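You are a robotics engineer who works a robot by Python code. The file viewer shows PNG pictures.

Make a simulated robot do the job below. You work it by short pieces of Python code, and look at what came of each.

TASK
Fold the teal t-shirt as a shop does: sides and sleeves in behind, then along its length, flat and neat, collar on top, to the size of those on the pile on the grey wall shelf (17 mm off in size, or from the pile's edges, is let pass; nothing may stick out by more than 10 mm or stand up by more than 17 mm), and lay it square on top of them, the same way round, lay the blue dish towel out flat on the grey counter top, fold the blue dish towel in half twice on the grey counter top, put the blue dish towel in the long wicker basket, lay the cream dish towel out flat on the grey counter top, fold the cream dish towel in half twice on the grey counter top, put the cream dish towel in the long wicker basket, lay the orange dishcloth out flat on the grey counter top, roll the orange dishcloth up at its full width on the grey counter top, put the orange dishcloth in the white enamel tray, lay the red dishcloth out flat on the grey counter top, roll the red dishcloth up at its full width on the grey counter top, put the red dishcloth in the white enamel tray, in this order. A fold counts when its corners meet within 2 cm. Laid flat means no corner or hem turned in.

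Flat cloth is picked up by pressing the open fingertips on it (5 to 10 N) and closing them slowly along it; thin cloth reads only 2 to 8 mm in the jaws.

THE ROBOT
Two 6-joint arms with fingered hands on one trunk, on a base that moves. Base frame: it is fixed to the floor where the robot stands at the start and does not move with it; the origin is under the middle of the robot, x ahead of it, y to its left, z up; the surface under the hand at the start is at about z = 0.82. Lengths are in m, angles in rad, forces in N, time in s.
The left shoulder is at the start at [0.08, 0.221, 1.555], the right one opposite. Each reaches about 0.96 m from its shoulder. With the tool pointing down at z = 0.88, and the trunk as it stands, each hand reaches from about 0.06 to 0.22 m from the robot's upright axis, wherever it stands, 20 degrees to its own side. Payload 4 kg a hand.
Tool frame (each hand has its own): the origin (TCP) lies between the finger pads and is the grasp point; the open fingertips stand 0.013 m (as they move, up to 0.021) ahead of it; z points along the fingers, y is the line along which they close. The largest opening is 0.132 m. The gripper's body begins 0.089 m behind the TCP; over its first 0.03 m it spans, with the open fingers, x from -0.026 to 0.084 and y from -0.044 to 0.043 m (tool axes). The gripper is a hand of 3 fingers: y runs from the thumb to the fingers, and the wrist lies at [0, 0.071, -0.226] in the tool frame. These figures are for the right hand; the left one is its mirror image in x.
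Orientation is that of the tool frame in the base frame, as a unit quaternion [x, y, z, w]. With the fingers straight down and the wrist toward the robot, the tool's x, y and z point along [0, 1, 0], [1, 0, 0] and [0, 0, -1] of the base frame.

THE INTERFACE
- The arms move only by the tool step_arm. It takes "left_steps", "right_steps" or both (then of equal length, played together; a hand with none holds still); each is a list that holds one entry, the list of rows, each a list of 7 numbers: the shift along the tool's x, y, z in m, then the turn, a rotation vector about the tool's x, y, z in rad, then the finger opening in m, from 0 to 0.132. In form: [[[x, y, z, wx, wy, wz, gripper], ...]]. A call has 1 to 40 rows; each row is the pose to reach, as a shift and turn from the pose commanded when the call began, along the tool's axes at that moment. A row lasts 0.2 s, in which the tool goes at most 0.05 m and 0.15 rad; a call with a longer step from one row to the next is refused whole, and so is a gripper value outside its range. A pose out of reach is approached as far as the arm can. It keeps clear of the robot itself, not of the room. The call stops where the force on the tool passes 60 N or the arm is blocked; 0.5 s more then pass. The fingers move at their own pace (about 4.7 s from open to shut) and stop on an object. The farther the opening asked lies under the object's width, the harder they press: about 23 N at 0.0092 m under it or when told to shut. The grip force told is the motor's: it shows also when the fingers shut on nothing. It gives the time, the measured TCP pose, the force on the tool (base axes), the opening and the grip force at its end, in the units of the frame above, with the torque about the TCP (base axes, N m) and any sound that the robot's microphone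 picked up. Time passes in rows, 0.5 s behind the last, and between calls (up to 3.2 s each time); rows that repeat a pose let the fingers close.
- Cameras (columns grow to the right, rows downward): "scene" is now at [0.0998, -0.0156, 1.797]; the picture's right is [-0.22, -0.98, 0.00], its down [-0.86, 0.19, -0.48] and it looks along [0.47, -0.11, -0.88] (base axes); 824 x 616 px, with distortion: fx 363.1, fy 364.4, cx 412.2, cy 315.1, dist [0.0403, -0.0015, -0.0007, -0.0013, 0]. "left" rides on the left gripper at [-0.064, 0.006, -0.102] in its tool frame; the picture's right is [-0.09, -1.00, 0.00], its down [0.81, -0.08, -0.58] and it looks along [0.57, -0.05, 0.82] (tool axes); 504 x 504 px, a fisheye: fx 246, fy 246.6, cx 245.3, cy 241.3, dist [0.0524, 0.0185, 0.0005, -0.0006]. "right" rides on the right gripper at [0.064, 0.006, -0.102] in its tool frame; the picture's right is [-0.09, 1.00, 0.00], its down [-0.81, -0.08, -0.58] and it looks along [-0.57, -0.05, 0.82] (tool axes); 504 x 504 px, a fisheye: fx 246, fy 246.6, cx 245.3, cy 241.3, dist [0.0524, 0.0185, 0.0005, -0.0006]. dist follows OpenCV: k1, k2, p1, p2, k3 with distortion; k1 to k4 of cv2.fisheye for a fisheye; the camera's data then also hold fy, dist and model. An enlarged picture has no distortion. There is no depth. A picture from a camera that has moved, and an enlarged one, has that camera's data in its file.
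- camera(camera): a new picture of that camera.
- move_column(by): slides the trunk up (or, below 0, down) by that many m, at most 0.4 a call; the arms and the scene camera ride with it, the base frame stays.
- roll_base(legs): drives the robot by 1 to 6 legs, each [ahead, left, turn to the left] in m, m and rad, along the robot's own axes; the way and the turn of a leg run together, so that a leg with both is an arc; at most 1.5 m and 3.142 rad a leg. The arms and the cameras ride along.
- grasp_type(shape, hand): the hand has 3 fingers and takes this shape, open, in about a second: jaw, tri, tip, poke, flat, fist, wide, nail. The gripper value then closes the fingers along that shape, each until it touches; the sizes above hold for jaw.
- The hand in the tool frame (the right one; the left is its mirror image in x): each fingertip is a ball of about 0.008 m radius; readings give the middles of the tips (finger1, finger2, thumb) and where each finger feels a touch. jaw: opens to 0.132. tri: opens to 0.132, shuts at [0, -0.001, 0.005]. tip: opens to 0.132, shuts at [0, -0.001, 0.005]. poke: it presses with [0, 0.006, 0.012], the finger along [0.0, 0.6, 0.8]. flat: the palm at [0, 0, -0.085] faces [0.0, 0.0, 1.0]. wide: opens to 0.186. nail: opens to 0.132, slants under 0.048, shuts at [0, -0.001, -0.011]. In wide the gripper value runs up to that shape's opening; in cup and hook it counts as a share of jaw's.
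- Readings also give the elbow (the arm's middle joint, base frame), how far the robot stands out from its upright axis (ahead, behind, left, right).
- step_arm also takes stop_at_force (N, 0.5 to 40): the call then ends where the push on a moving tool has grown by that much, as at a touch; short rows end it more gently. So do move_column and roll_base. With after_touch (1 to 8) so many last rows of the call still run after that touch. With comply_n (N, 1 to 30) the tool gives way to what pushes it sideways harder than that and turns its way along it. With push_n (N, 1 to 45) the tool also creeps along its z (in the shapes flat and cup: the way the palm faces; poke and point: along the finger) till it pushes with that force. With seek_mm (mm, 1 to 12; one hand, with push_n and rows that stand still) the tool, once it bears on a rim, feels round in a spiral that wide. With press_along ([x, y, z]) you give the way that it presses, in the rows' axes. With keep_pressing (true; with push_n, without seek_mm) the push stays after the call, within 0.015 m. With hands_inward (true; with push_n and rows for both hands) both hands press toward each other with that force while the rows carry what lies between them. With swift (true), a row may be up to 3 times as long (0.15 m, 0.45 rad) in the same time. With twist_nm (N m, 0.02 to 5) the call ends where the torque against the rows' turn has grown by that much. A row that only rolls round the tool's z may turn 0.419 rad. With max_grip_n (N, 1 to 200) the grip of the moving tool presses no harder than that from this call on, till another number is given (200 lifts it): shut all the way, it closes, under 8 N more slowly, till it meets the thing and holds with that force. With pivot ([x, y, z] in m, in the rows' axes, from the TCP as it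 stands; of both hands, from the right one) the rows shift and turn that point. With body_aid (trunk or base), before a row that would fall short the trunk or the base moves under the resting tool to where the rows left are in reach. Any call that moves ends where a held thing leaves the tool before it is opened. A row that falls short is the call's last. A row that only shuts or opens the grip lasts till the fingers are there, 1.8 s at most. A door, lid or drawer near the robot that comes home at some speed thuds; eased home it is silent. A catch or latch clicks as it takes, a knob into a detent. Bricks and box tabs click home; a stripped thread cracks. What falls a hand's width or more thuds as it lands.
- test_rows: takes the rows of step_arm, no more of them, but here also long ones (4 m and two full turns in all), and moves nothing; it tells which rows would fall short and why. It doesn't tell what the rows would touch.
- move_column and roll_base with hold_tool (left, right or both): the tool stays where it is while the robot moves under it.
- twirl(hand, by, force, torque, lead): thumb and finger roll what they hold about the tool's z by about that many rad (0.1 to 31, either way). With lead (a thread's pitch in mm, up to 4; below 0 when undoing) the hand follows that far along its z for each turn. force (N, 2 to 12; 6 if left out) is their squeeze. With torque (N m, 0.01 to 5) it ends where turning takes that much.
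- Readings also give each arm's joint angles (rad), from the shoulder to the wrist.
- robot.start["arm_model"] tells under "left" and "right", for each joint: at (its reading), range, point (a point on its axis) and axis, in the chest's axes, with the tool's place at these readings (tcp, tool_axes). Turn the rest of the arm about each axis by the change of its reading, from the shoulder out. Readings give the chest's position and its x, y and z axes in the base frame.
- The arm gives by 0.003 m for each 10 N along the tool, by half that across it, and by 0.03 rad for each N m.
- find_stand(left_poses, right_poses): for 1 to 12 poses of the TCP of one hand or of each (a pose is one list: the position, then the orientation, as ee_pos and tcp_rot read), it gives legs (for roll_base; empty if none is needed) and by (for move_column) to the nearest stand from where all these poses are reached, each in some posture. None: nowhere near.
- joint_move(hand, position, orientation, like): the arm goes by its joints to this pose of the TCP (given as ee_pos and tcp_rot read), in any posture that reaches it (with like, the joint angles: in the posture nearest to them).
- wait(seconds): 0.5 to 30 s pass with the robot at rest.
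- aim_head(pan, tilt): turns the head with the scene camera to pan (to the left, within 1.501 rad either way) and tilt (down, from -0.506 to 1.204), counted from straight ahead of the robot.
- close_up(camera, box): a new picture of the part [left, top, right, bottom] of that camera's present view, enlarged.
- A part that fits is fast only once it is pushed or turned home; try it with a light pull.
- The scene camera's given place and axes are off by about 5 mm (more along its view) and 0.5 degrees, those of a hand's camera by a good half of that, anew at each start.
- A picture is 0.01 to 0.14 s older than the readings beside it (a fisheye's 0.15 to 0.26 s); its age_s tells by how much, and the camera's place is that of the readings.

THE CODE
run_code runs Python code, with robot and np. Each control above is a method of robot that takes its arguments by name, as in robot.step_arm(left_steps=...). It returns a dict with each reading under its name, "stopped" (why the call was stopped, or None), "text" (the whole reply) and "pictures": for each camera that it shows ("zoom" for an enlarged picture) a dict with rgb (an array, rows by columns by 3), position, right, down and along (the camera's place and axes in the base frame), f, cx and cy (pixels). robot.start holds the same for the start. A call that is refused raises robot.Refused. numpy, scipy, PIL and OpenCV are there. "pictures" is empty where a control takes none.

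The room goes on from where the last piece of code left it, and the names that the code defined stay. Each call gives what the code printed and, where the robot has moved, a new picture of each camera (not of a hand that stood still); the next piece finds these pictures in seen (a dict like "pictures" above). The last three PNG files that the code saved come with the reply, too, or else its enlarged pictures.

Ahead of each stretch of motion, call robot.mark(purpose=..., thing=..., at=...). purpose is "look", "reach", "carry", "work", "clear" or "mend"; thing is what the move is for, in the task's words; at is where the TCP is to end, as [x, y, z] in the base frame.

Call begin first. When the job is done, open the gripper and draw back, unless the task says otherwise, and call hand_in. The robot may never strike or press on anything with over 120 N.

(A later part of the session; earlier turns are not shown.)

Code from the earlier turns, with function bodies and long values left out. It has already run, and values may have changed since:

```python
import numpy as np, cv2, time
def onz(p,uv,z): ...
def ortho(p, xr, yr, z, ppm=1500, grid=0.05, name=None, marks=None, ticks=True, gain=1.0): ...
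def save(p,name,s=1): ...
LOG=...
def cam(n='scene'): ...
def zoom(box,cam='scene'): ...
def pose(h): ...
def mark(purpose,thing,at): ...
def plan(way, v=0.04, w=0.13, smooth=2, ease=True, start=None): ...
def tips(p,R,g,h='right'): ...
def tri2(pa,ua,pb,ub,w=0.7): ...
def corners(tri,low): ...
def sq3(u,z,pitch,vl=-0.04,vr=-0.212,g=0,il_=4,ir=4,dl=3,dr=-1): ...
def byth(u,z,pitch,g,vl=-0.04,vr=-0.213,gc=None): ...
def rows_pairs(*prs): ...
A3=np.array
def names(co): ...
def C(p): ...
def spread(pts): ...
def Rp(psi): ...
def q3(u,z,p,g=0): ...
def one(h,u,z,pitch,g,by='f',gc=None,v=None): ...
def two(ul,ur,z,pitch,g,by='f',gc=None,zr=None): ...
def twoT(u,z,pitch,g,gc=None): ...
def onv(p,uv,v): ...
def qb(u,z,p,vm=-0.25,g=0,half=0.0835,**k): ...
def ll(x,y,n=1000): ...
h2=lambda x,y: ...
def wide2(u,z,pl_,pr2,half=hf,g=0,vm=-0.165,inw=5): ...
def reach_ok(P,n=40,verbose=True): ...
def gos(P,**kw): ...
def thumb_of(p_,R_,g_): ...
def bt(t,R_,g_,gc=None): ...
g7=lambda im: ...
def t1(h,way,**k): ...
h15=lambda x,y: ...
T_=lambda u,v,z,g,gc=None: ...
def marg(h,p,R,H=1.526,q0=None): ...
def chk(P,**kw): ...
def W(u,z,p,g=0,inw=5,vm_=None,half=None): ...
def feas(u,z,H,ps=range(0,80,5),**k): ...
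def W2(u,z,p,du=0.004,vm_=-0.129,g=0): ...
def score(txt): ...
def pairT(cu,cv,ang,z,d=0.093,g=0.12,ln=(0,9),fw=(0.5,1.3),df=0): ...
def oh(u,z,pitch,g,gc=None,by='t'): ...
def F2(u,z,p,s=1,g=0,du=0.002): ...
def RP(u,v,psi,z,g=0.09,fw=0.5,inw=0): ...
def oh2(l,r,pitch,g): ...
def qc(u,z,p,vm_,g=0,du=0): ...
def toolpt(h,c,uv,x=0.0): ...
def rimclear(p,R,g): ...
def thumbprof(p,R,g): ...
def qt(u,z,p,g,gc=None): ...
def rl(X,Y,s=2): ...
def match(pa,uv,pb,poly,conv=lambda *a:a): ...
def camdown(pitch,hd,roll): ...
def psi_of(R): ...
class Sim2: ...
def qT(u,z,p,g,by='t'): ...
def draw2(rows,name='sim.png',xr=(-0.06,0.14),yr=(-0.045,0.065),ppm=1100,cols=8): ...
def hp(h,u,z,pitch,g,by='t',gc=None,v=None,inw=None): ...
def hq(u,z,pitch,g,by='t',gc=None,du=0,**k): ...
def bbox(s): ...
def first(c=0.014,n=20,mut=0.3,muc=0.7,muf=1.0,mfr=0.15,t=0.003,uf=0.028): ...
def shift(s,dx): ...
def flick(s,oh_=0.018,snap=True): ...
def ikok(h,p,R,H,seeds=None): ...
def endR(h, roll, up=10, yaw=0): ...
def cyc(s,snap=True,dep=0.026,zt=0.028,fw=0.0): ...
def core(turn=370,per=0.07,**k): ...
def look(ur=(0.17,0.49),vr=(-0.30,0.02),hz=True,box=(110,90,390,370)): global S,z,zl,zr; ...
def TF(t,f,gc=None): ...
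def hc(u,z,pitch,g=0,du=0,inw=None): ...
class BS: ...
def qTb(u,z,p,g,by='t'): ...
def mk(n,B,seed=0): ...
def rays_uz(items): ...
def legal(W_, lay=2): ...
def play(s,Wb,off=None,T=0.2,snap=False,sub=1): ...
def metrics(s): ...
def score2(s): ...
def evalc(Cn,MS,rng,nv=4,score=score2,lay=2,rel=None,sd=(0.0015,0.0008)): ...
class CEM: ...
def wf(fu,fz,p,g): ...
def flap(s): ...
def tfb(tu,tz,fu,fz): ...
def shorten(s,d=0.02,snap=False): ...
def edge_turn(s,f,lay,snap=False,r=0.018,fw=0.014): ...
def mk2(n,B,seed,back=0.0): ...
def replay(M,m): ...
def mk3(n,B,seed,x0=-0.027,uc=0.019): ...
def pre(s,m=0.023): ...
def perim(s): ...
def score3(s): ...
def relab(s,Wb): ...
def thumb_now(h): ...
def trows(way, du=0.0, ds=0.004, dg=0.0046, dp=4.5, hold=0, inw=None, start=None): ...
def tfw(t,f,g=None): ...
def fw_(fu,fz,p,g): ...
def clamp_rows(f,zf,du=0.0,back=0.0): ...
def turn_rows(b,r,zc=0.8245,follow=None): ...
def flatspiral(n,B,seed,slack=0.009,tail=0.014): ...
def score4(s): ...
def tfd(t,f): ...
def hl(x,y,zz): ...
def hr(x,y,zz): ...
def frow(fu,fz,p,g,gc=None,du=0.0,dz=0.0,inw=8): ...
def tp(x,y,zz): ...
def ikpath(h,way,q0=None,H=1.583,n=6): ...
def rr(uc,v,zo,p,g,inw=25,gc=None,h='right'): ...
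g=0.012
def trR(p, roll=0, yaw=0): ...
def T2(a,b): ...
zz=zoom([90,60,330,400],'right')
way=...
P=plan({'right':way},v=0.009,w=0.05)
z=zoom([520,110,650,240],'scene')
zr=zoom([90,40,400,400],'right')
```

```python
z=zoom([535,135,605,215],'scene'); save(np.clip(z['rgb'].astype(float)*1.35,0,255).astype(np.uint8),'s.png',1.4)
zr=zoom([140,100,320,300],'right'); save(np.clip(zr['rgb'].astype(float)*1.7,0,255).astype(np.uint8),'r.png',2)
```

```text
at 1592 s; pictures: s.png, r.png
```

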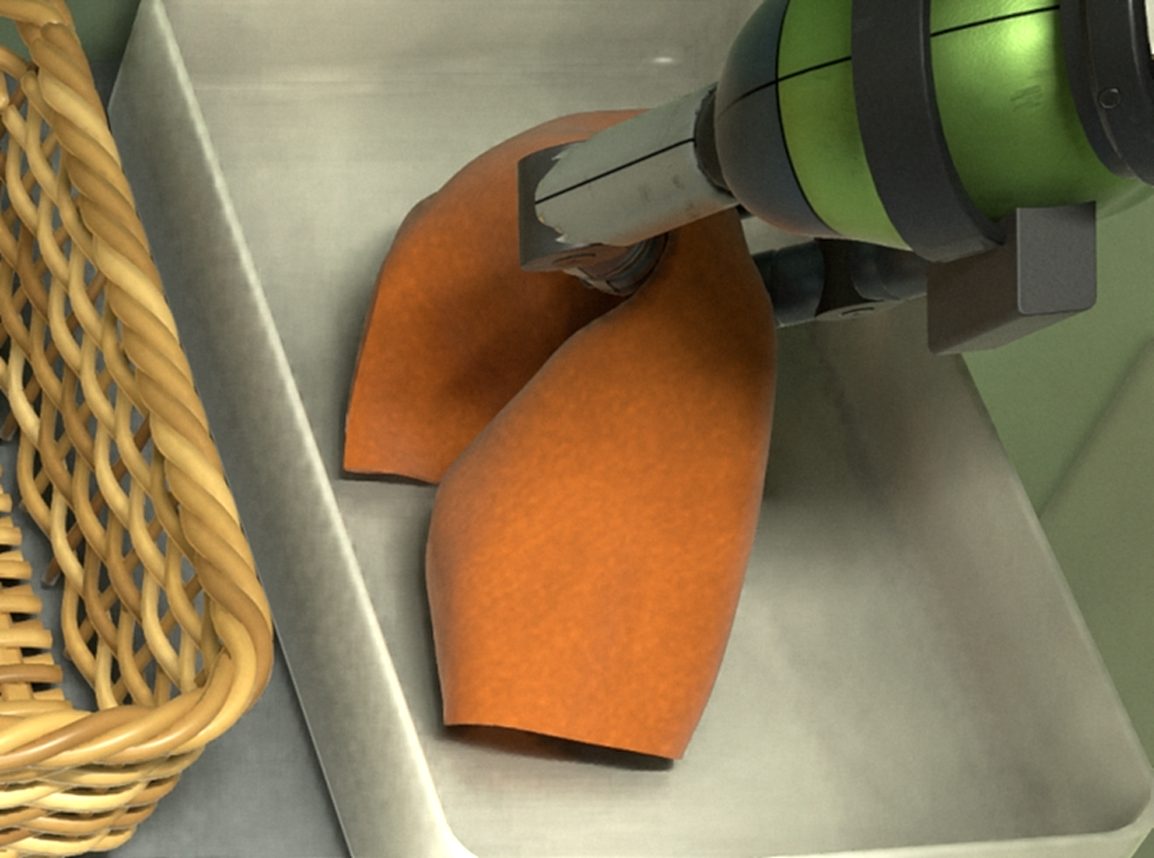

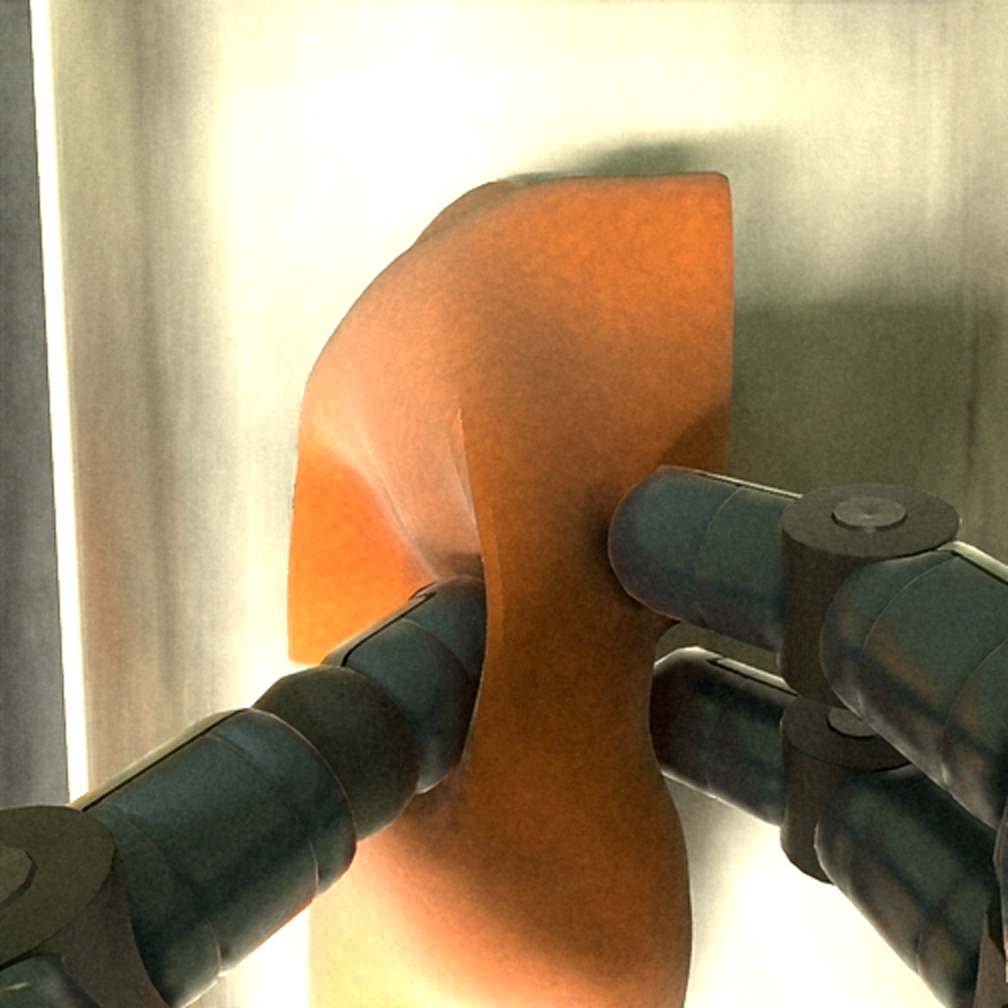

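```python
def T2(a,b):
    r=tri2(zr,(a[0]/2,a[1]/2),z,(b[0]/1.4,b[1]/1.4)); print(np.round(r[0],3),round(r[1],4))
T2((289,660),(345,471)); T2((415,245),(437,193)); T2((305,385),(385,265))
for nm,uv in (('far flap corner',(345,471)),('hem at near leg',(440,484)),('near end l',(445,724)),('near end r',(682,758))):
    print(nm,np.round(onz(z,(uv[0]/1.4,uv[1]/1.4),1.177),3))
for uv in ((725,177),(510,180),(415,245),(305,385),(289,660)):
    print(uv,[np.round(onz(zr,(uv[0]/2,uv[1]/2),zz),3).tolist() for zz in (1.177,1.19,1.205)])
```

```text
[ 0.727 -0.468  1.178] 0.0007
[ 0.783 -0.497  1.203] 0.0035
[ 0.764 -0.48   1.202] 0.0018
far flap corner [ 0.729 -0.469  1.177]
hem at near leg [ 0.723 -0.489  1.177]
near end l [ 0.652 -0.471  1.177]
near end r [ 0.638 -0.519  1.177]
(725, 177) [[0.801, -0.546, 1.177], [0.795, -0.544, 1.19], [0.787, -0.541, 1.205]]
(510, 180) [[0.804, -0.51, 1.177], [0.797, -0.511, 1.19], [0.789, -0.512, 1.205]]
(415, 245) [[0.794, -0.494, 1.177], [0.788, -0.496, 1.19], [0.781, -0.498, 1.205]]
(305, 385) [[0.773, -0.474, 1.177], [0.768, -0.477, 1.19], [0.763, -0.481, 1.205]]
(289, 660) [[0.727, -0.468, 1.177], [0.726, -0.472, 1.19], [0.724, -0.476, 1.205]]
at 1592 s; pictures: none, as the robot has not moved
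```

```python
way=[((0.72,-0.511,1.218),trR(32,0),g),((0.72,-0.507,1.200),trR(29,0),g),((0.72,-0.506,1.194),trR(28,0),g)]
P=plan({'right':way},v=0.008,w=0.05)
e=P['right'][-1]
P['right']+=[(e[0],e[1],0.022),(e[0],e[1],0.028),(e[0]+A3([0,0,0.003]),e[1],0.034),(e[0]+A3([0,0,0.009]),e[1],0.039),(e[0]+A3([0.002,-0.001,0.02]),trR(29),0.044),(e[0]+A3([0.008,-0.002,0.034]),trR(30),0.049),(e[0]+A3([0.02,-0.003,0.047]),trR(31),0.054),(e[0]+A3([0.033,-0.004,0.054]),trR(32),0.058),(e[0]+A3([0.04,-0.004,0.056]),trR(32),0.058)]
print(chk(P))
mark('mend','orange dishcloth',P['right'][-1][0])
gos(P,max_grip_n=6)
def trayview(name='o.png',zz=1.185,gain=1.5):
    global z,zr
    z=zoom([520,110,650,240],'scene'); save(np.clip(z['rgb'].astype(float)*1.25,0,255).astype(np.uint8),'s.png',1.3)
    zr=zoom([70,40,430,420],'right'); d=dict(zr); d['rgb']=np.clip(zr['rgb'].astype(float)*gain,0,255).astype(np.uint8)
    ortho(d,(0.57,0.87),(-0.61,-0.43),zz,ppm=3200,name=name)
trayview()
```

```text
chk right n 17 err 0.0000 [] jmargin 0.35 dq 0.08 clear -0.012 fknuckle/tray@6 q [ 0.34  1.03  0.7   0.85 -1.58  1.01]
 arms apart 0.312 upper/upper@16

 chk right n 17 err 0.0000 [] jmargin 0.35 dq 0.08 clear -0.012 fknuckle/tray@6 q [ 0.34  1.03  0.7   0.85 -1.58  1.01]
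 arms apart 0.312 upper/upper@16
left [0.3647 0.0855 0.8931] psi -0 z [ 0.15 -0.67 -0.73] F [-0.3 -1.8 -0.4] w 0.037 g 0.1 q [ 0.35 -0.01  1.29  0.4  -1.98 -0.58]
right [ 0.7602 -0.5095  1.2495] psi -90 z [ 0.53 -0.   -0.85] F [-0.3  1.1 -0.6] w 0.0573 g 0.0 q [ 0.34  1.01  0.74  0.85 -1.59  1.03]
chest [-0.0374 -0.0688  1.5831] hd -5.1 t 1597.1 stopped None
at 1597 s; pictures: scene, right, s.png, o.png
```

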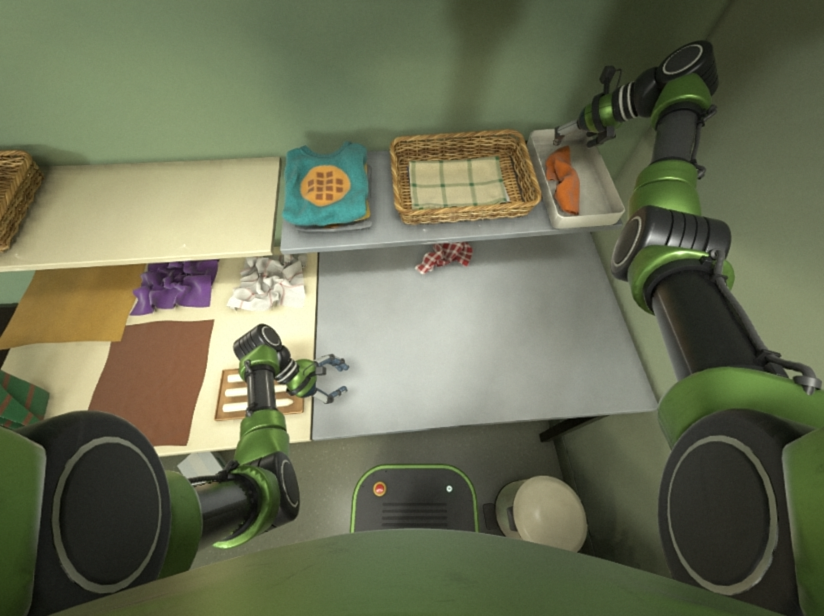

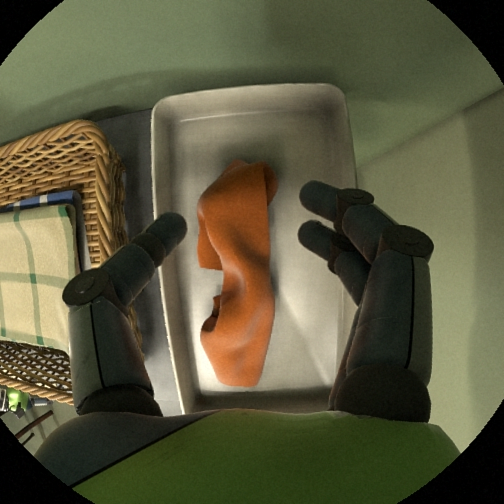

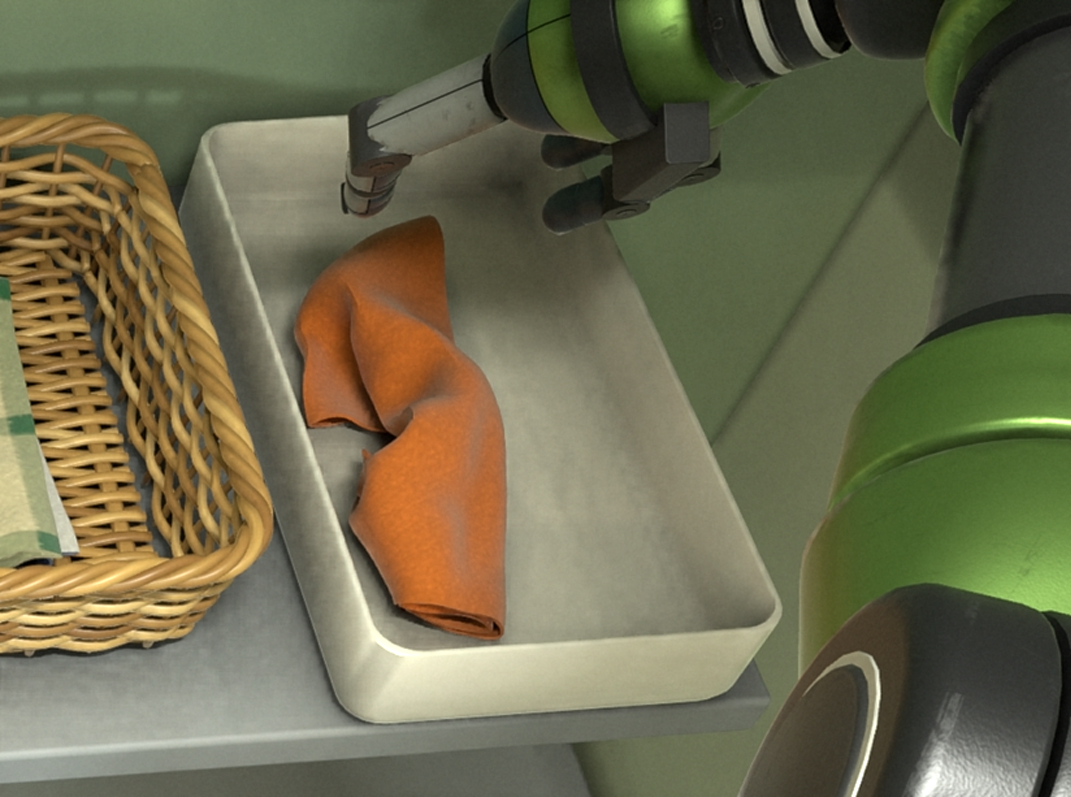

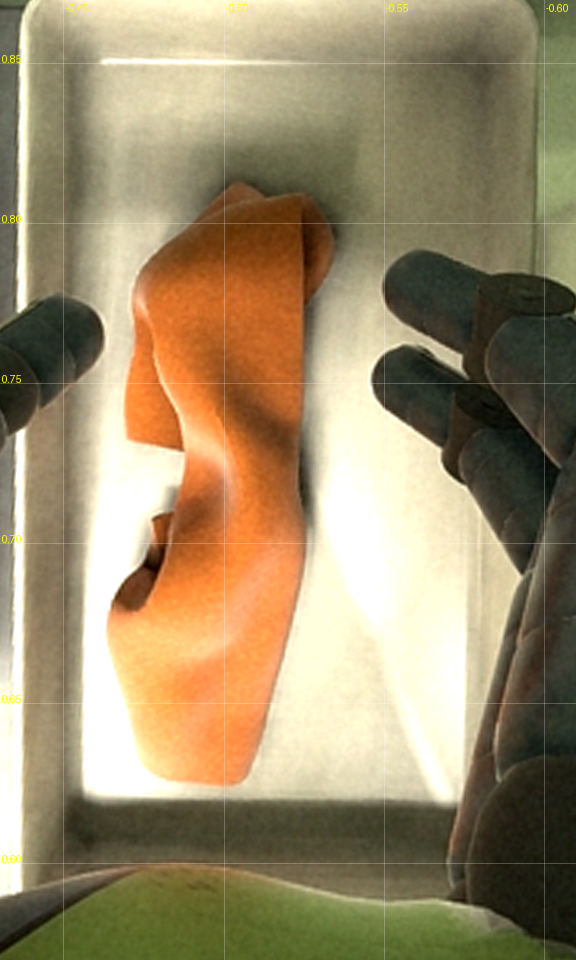

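```python
z=zoom([535,135,600,225],'scene'); save(np.clip(z['rgb'].astype(float)*1.35,0,255).astype(np.uint8),'s.png',1.5)
zr=zoom([165,140,315,290],'right'); a=np.clip(zr['rgb'].astype(float)*1.7,0,255).astype(np.uint8)
zr2=zoom([165,260,315,410],'right'); b=np.clip(zr2['rgb'].astype(float)*1.5,0,255).astype(np.uint8)
save(np.hstack([a,b]),'r.png',1.7)
```

```text
at 1597 s; pictures: s.png, r.png
```

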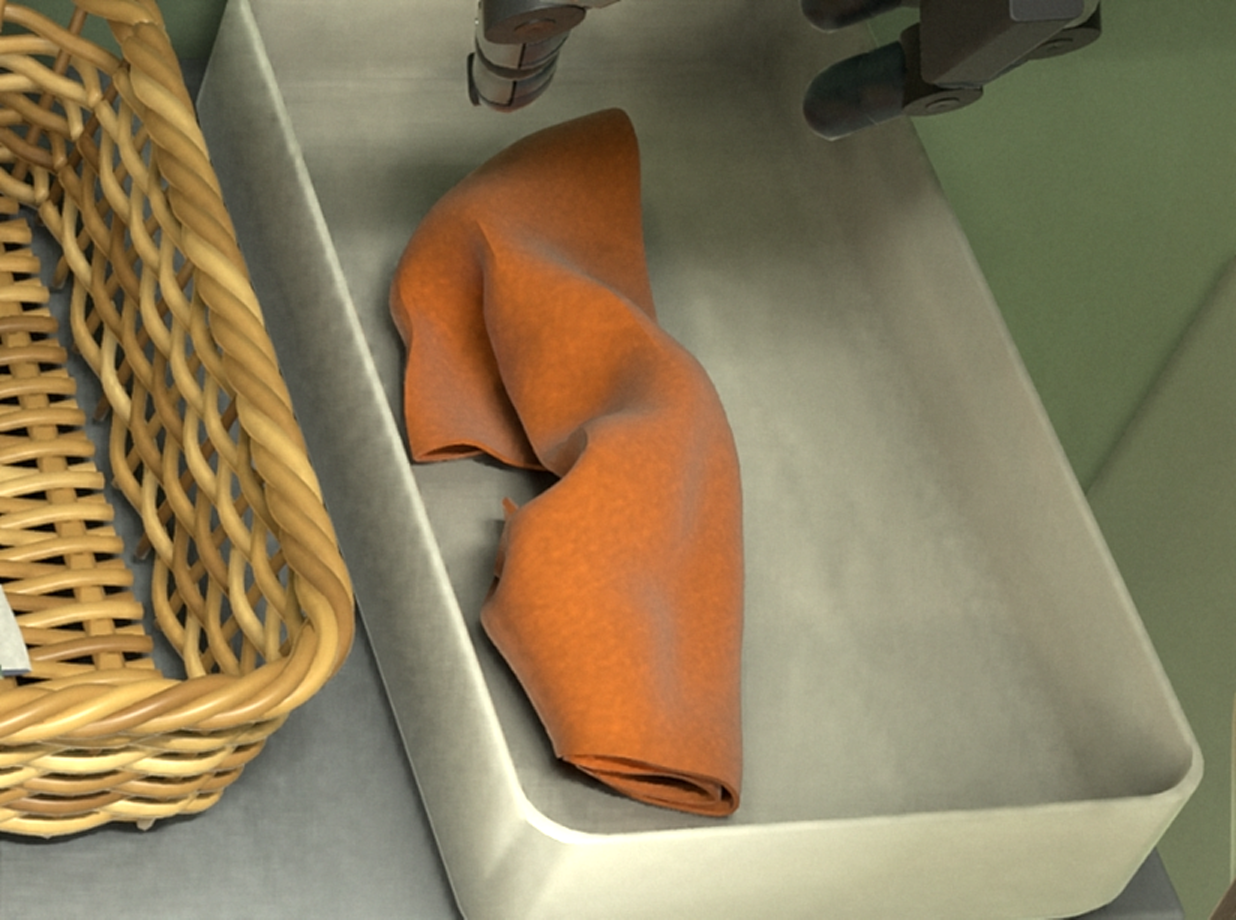

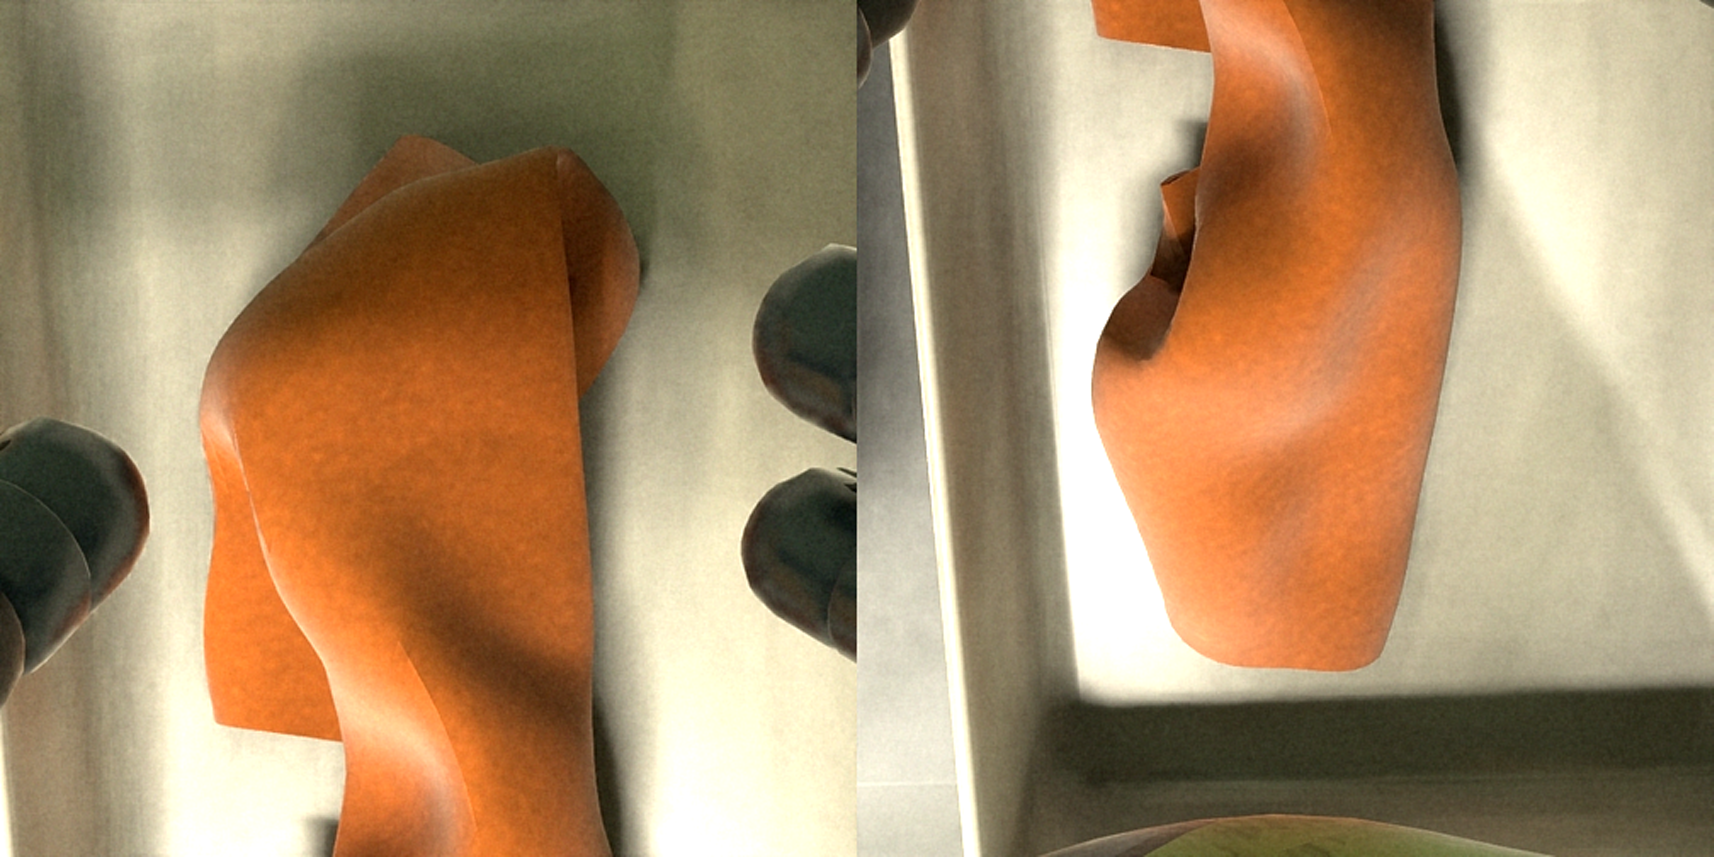

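```python
Rg=trR(26,2.5)
way=[((0.72,-0.514,1.252),trR(30,1),0.056),((0.668,-0.518,1.24),trR(27,2),0.054),((0.649,-0.519,1.215),Rg,0.054),((0.648,-0.519,1.203),Rg,0.054)]
P=plan({'right':way},v=0.018,w=0.06); P['right']=[(p,R,0.054) for p,R,_ in P['right']]
mark('mend','orange dishcloth',(0.648,-0.519,1.19))
print(chk(P)); gos(P)
P={'right':[(A3([0.648,-0.519,zz]),Rg,0.054) for zz in np.arange(1.200,1.180,-0.002)]}
gos(P,stop_at_force=4)
print(np.round(tips(*pose('right'),0.054),4)); trayview()
t=LOG[-1]['text'] if isinstance(LOG[-1],dict) else LOG[-1]
print([l for l in t.split('\n') if 'right_touch' in l or 'right_fingertips' in l or 'right_wrist' in l])
```

```text
chk right n 10 err 0.0000 [] jmargin 0.17 dq 0.11 clear -0.002 tknuckle/tray@9 q [ 0.4   0.7   1.24  0.81 -1.83  1.16]
 arms apart 0.312 upper/upper@0

 chk right n 10 err 0.0000 [] jmargin 0.17 dq 0.11 clear -0.002 tknuckle/tray@9 q [ 0.4   0.7   1.24  0.81 -1.83  1.16]
 arms apart 0.312 upper/upper@0
left [0.3646 0.0855 0.8932] psi -0 z [ 0.15 -0.67 -0.73] F [-0.3 -1.8 -0.3] w 0.037 g 0.0 q [ 0.35 -0.01  1.29  0.4  -1.98 -0.58]
right [ 0.6473 -0.5189  1.2033] psi -90 z [ 0.44 -0.03 -0.9 ] F [ 0.6  0.9 -0.7] w 0.0539 g 0.1 q [ 0.41  0.69  1.26  0.82 -1.83  1.17]
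chest [-0.0384 -0.0687  1.5831] hd -5.1 t 1599.5 stopped None
 chk right n 11 err 0.0000 [] jmargin 0.19 dq 0.03 clear -0.012 tknuckle/tray@4 q [ 0.4   0.68  1.2   0.8  -1.79  1.12]
 arms apart 0.312 upper/upper@10
left [0.3644 0.0856 0.8932] psi -0 z [ 0.15 -0.67 -0.73] F [-0.4 -2.  -0.4] w 0.037 g 0.2 q [ 0.35 -0.01  1.29  0.4  -1.98 -0.58]
right [ 0.6485 -0.5192  1.1824] psi -90 z [ 0.44 -0.04 -0.9 ] F [-0.7  1.9  1.4] w 0.0539 g 0.0 q [ 0.4   0.68  1.23  0.8  -1.8   1.13]
chest [-0.0385 -0.0685  1.5832] hd -5.1 t 1601.8 stopped None
[[ 0.6615 -0.5541  1.1848]
 [ 0.64   -0.5546  1.1743]
 [ 0.6503 -0.4834  1.1771]]
['right_wrist_torque: [-0.25, -0.23, -0.11]', 'right_fingertips: [[0.0121, 0.0349, 0.0052], [-0.0119, 0.0343, 0.0044], [0.0008, -0.0357, 0.0043]]', 'right_touch: [-, [-0.0157, 0.036, 0.0148], -]']
at 1602 s; pictures: scene, right, s.png, o.png
```

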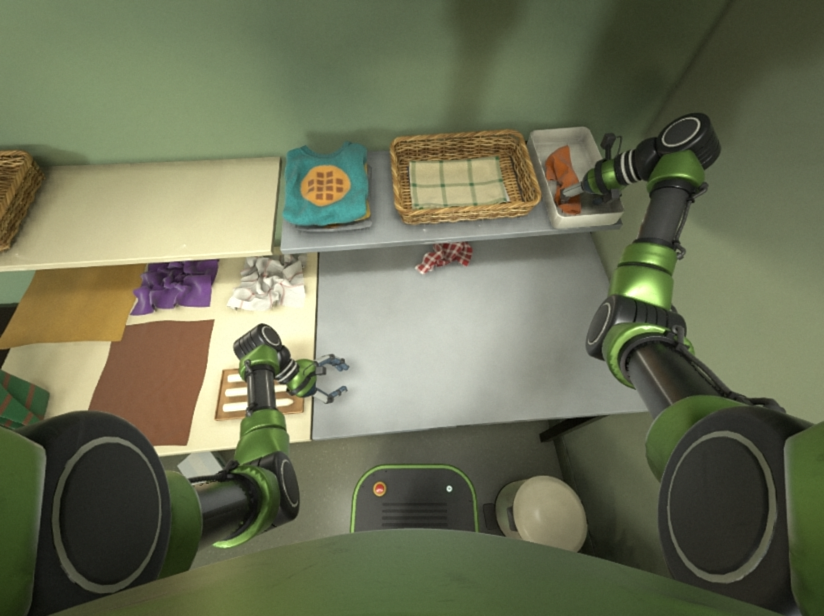

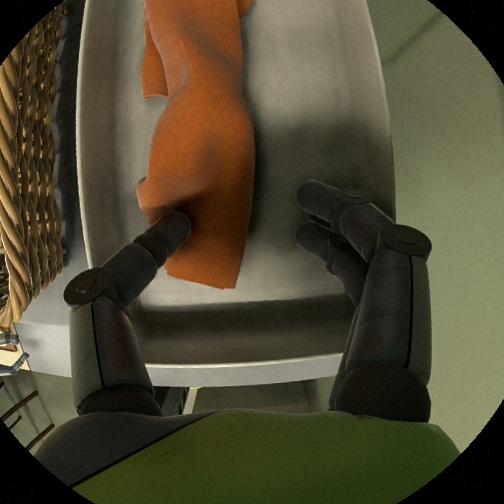

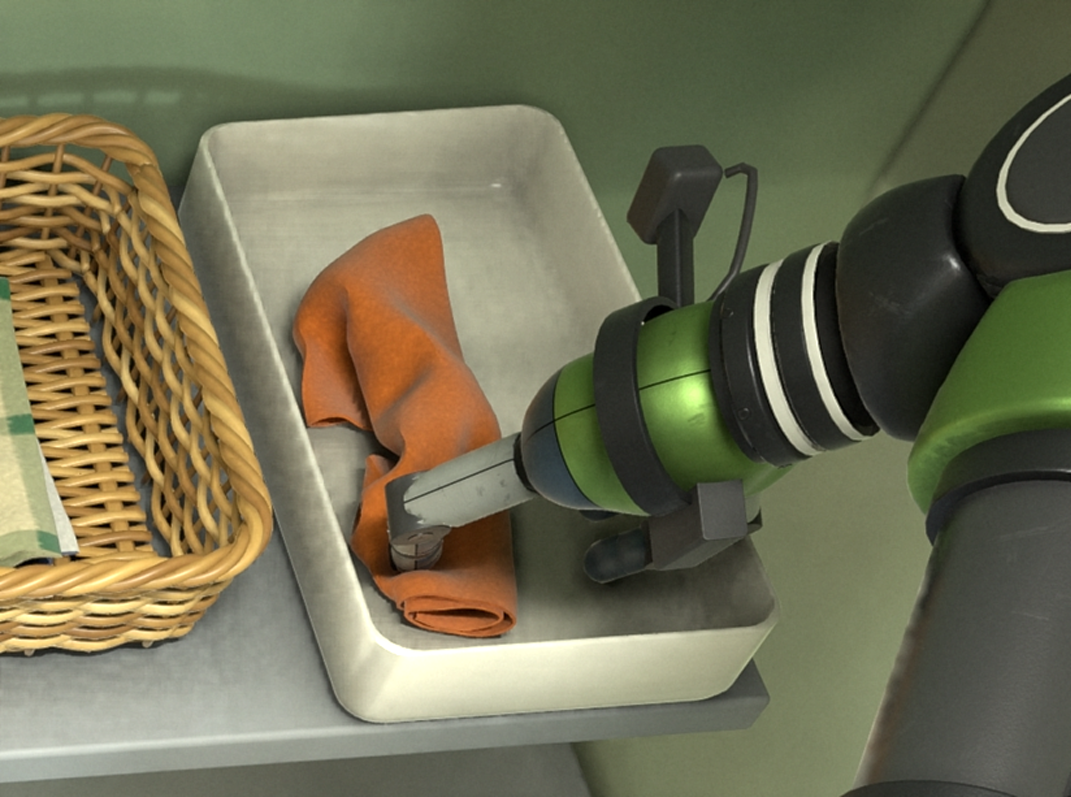

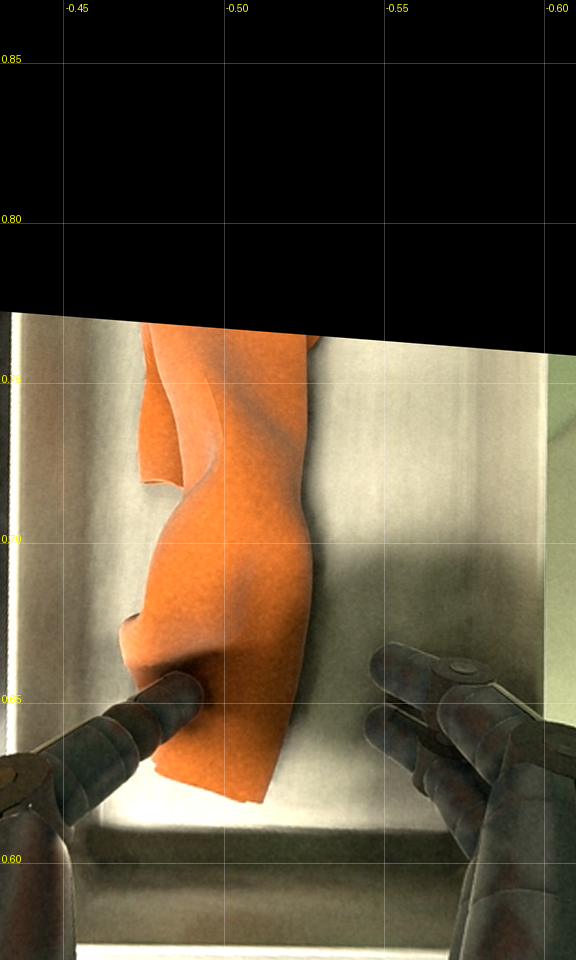

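```python
z=zoom([550,180,595,222],'scene'); save(np.clip(z['rgb'].astype(float)*1.5,0,255).astype(np.uint8),'s.png',1.5)
zr=zoom([110,140,290,320],'right'); save(np.clip(zr['rgb'].astype(float)*2.2,0,255).astype(np.uint8),'r.png',1.7)
```

```text
at 1602 s; pictures: s.png, r.png
```

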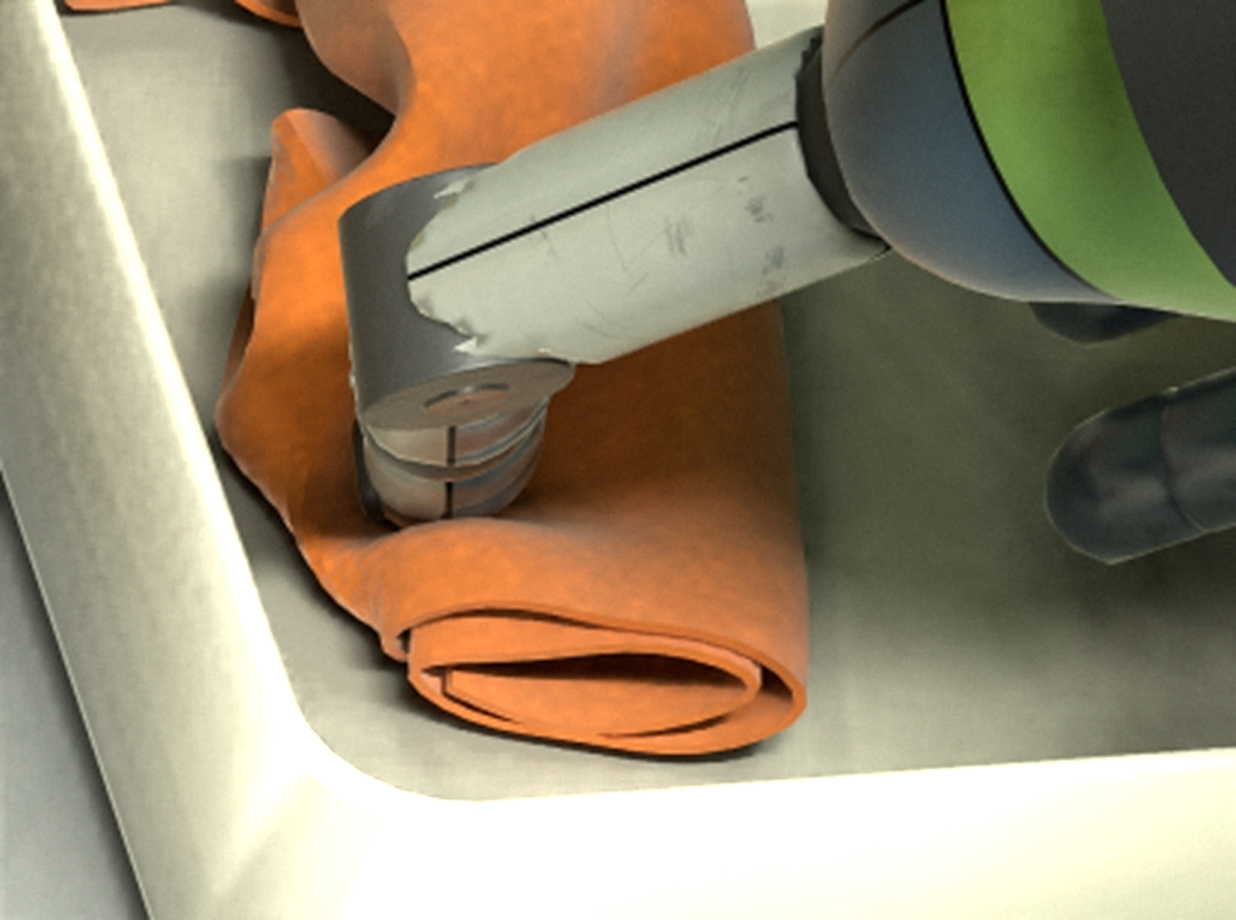

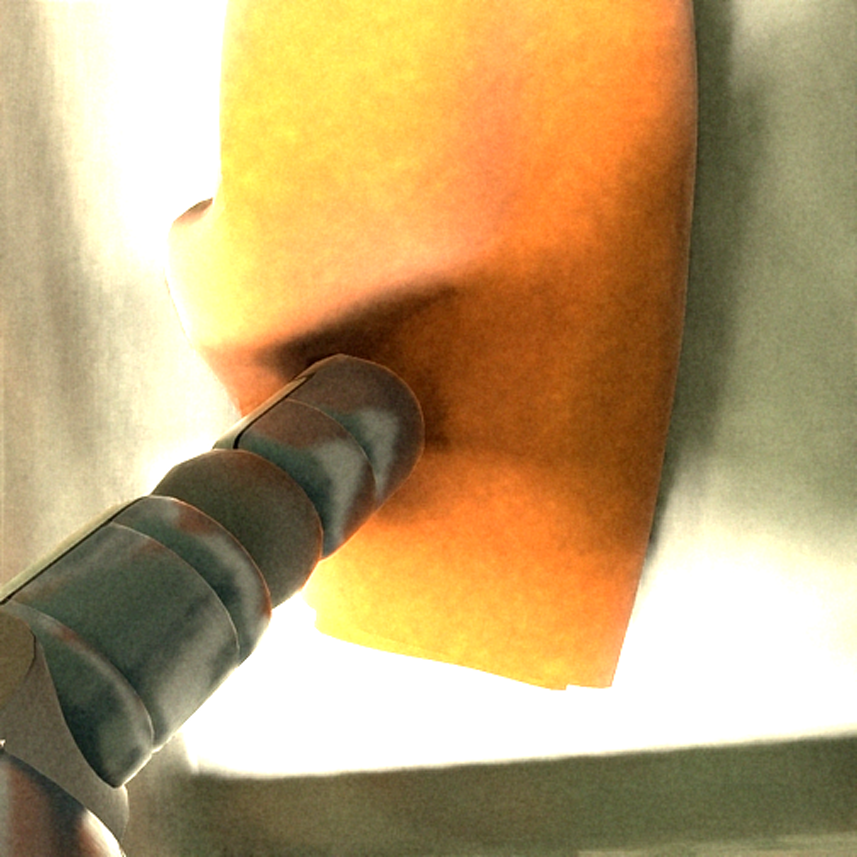

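```python
def tr_row(u,v,zo,p,roll,g,gc=None):
    R_=trR(p,roll); t=A3([u,v,1.19]); T=tips(t,R_,g); t[2]+=zo-min(T[0][2],T[1][2]); return (t,R_,g if gc is None else gc)
rows=[]
for g in np.linspace(0.049,0.0,11):
    a=(0.054-g)/0.054; rows.append(tr_row(0.6485,-0.519+0.004*a,1.1745,26,2.5+5*a*a,g))
rows+=[rows[-1]]*2
print(np.round(tips(*rows[-1]),4))
mark('mend','orange dishcloth',(0.72,-0.52,1.42))
gos({'right':rows},max_grip_n=9)
way=[((0.652,-0.516,1.215),trR(29,6),0),((0.675,-0.518,1.29),trR(40,3),0),((0.705,-0.52,1.37),trR(50,0),0),((0.72,-0.522,1.42),trR(55,0),0)]
P=plan({'right':way},v=0.018,w=0.07); print(chk(P))
z=zoom([520,110,650,240],'scene'); save(np.clip(z['rgb'].astype(float)*1.25,0,255).astype(np.uint8),'s.png',1.3)
```

```text
[[ 0.6615 -0.5228  1.1849]
 [ 0.6399 -0.5242  1.1745]
 [ 0.6503 -0.5065  1.1784]]
 chk right n 13 err 0.0001 [] jmargin 0.22 dq 0.02 clear -0.012 tknuckle/tray@0 q [ 0.37  0.66  1.26  0.71 -1.78  1.13]
 arms apart 0.312 upper/upper@10
left [0.3645 0.0858 0.8932] psi -0 z [ 0.15 -0.67 -0.73] F [-0.4 -1.9 -0.3] w 0.037 g 0.1 q [ 0.35 -0.01  1.28  0.41 -1.98 -0.58]
right [ 0.6486 -0.5148  1.1818] psi -90 z [ 0.43 -0.12 -0.89] F [-0.9  1.4  0.7] w 0.0094 g 8.2 q [ 0.37  0.65  1.28  0.71 -1.79  1.13]
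chest [-0.0387 -0.0683  1.5831] hd -5.1 t 1605.0 stopped None
 chk right n 16 err 0.0000 [] jmargin 0.20 dq 0.03 clear -0.012 tknuckle/tray@0 q [ 0.43  0.85  1.4   1.07 -1.67  1.13]
 arms apart 0.312 upper/upper@0
at 1605 s; pictures: scene, right, s.png
```

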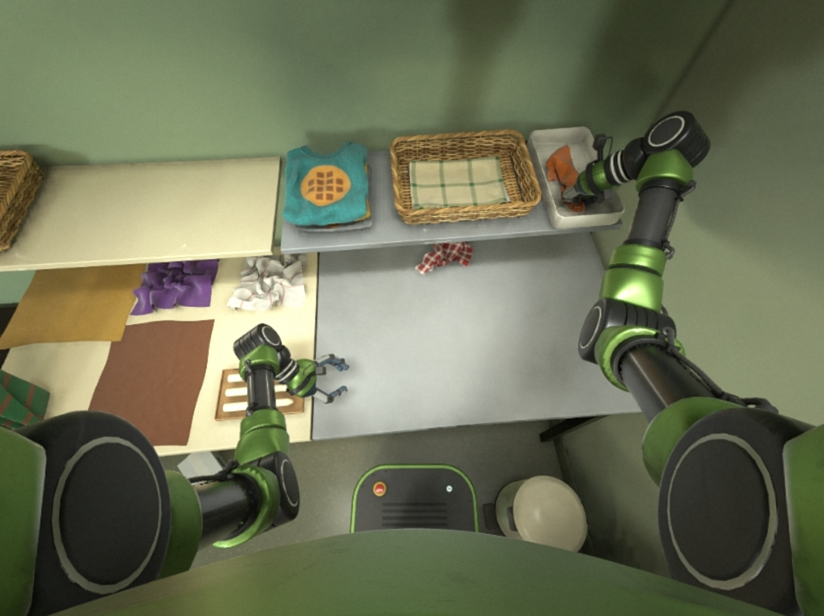

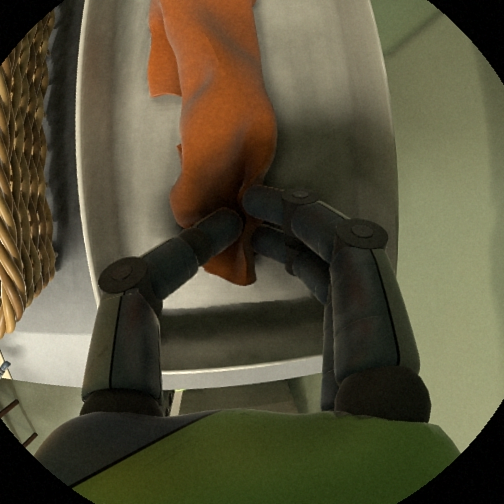

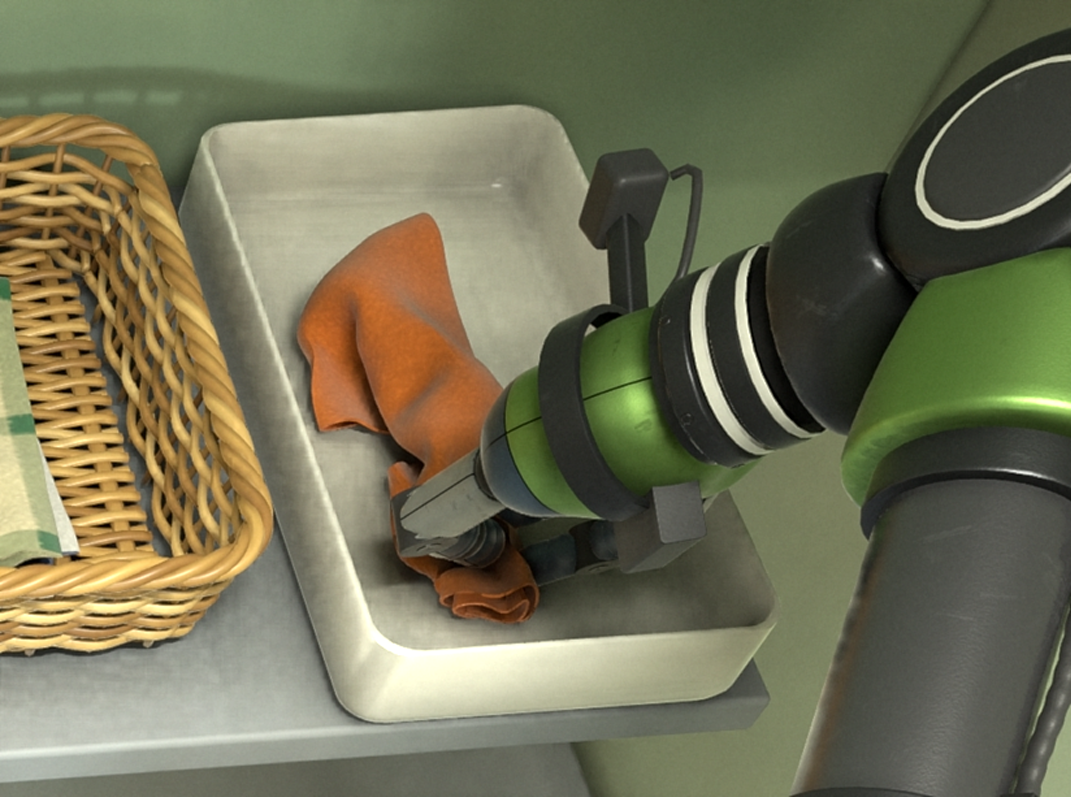

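```python
gos(P,max_grip_n=9)
z=zoom([520,50,680,220],'scene'); save(np.clip(z['rgb'].astype(float)*1.3,0,255).astype(np.uint8),'s.png',1.5)
zr=zoom([110,130,390,410],'right'); save(np.clip(zr['rgb'].astype(float)*1.4,0,255).astype(np.uint8),'r.png',1.7)
```

```text
chk right n 16 err 0.0000 [] jmargin 0.20 dq 0.03 clear -0.012 tknuckle/tray@0 q [ 0.43  0.85  1.4   1.07 -1.67  1.13]
 arms apart 0.312 upper/upper@0
left [0.3646 0.0854 0.8932] psi -0 z [ 0.15 -0.67 -0.73] F [-0.2 -1.8 -0.4] w 0.037 g 0.0 q [ 0.35 -0.01  1.29  0.4  -1.98 -0.58]
right [ 0.7199 -0.5224  1.4189] psi -90 z [ 0.82 -0.   -0.57] F [-0.5  0.4 -1.8] w 0.0018 g 4.0 q [ 0.44  0.84  1.42  1.06 -1.68  1.14]
chest [-0.0382 -0.0688  1.5831] hd -5.1 t 1609.0 stopped None
at 1610 s; pictures: scene, right, s.png, r.png
```

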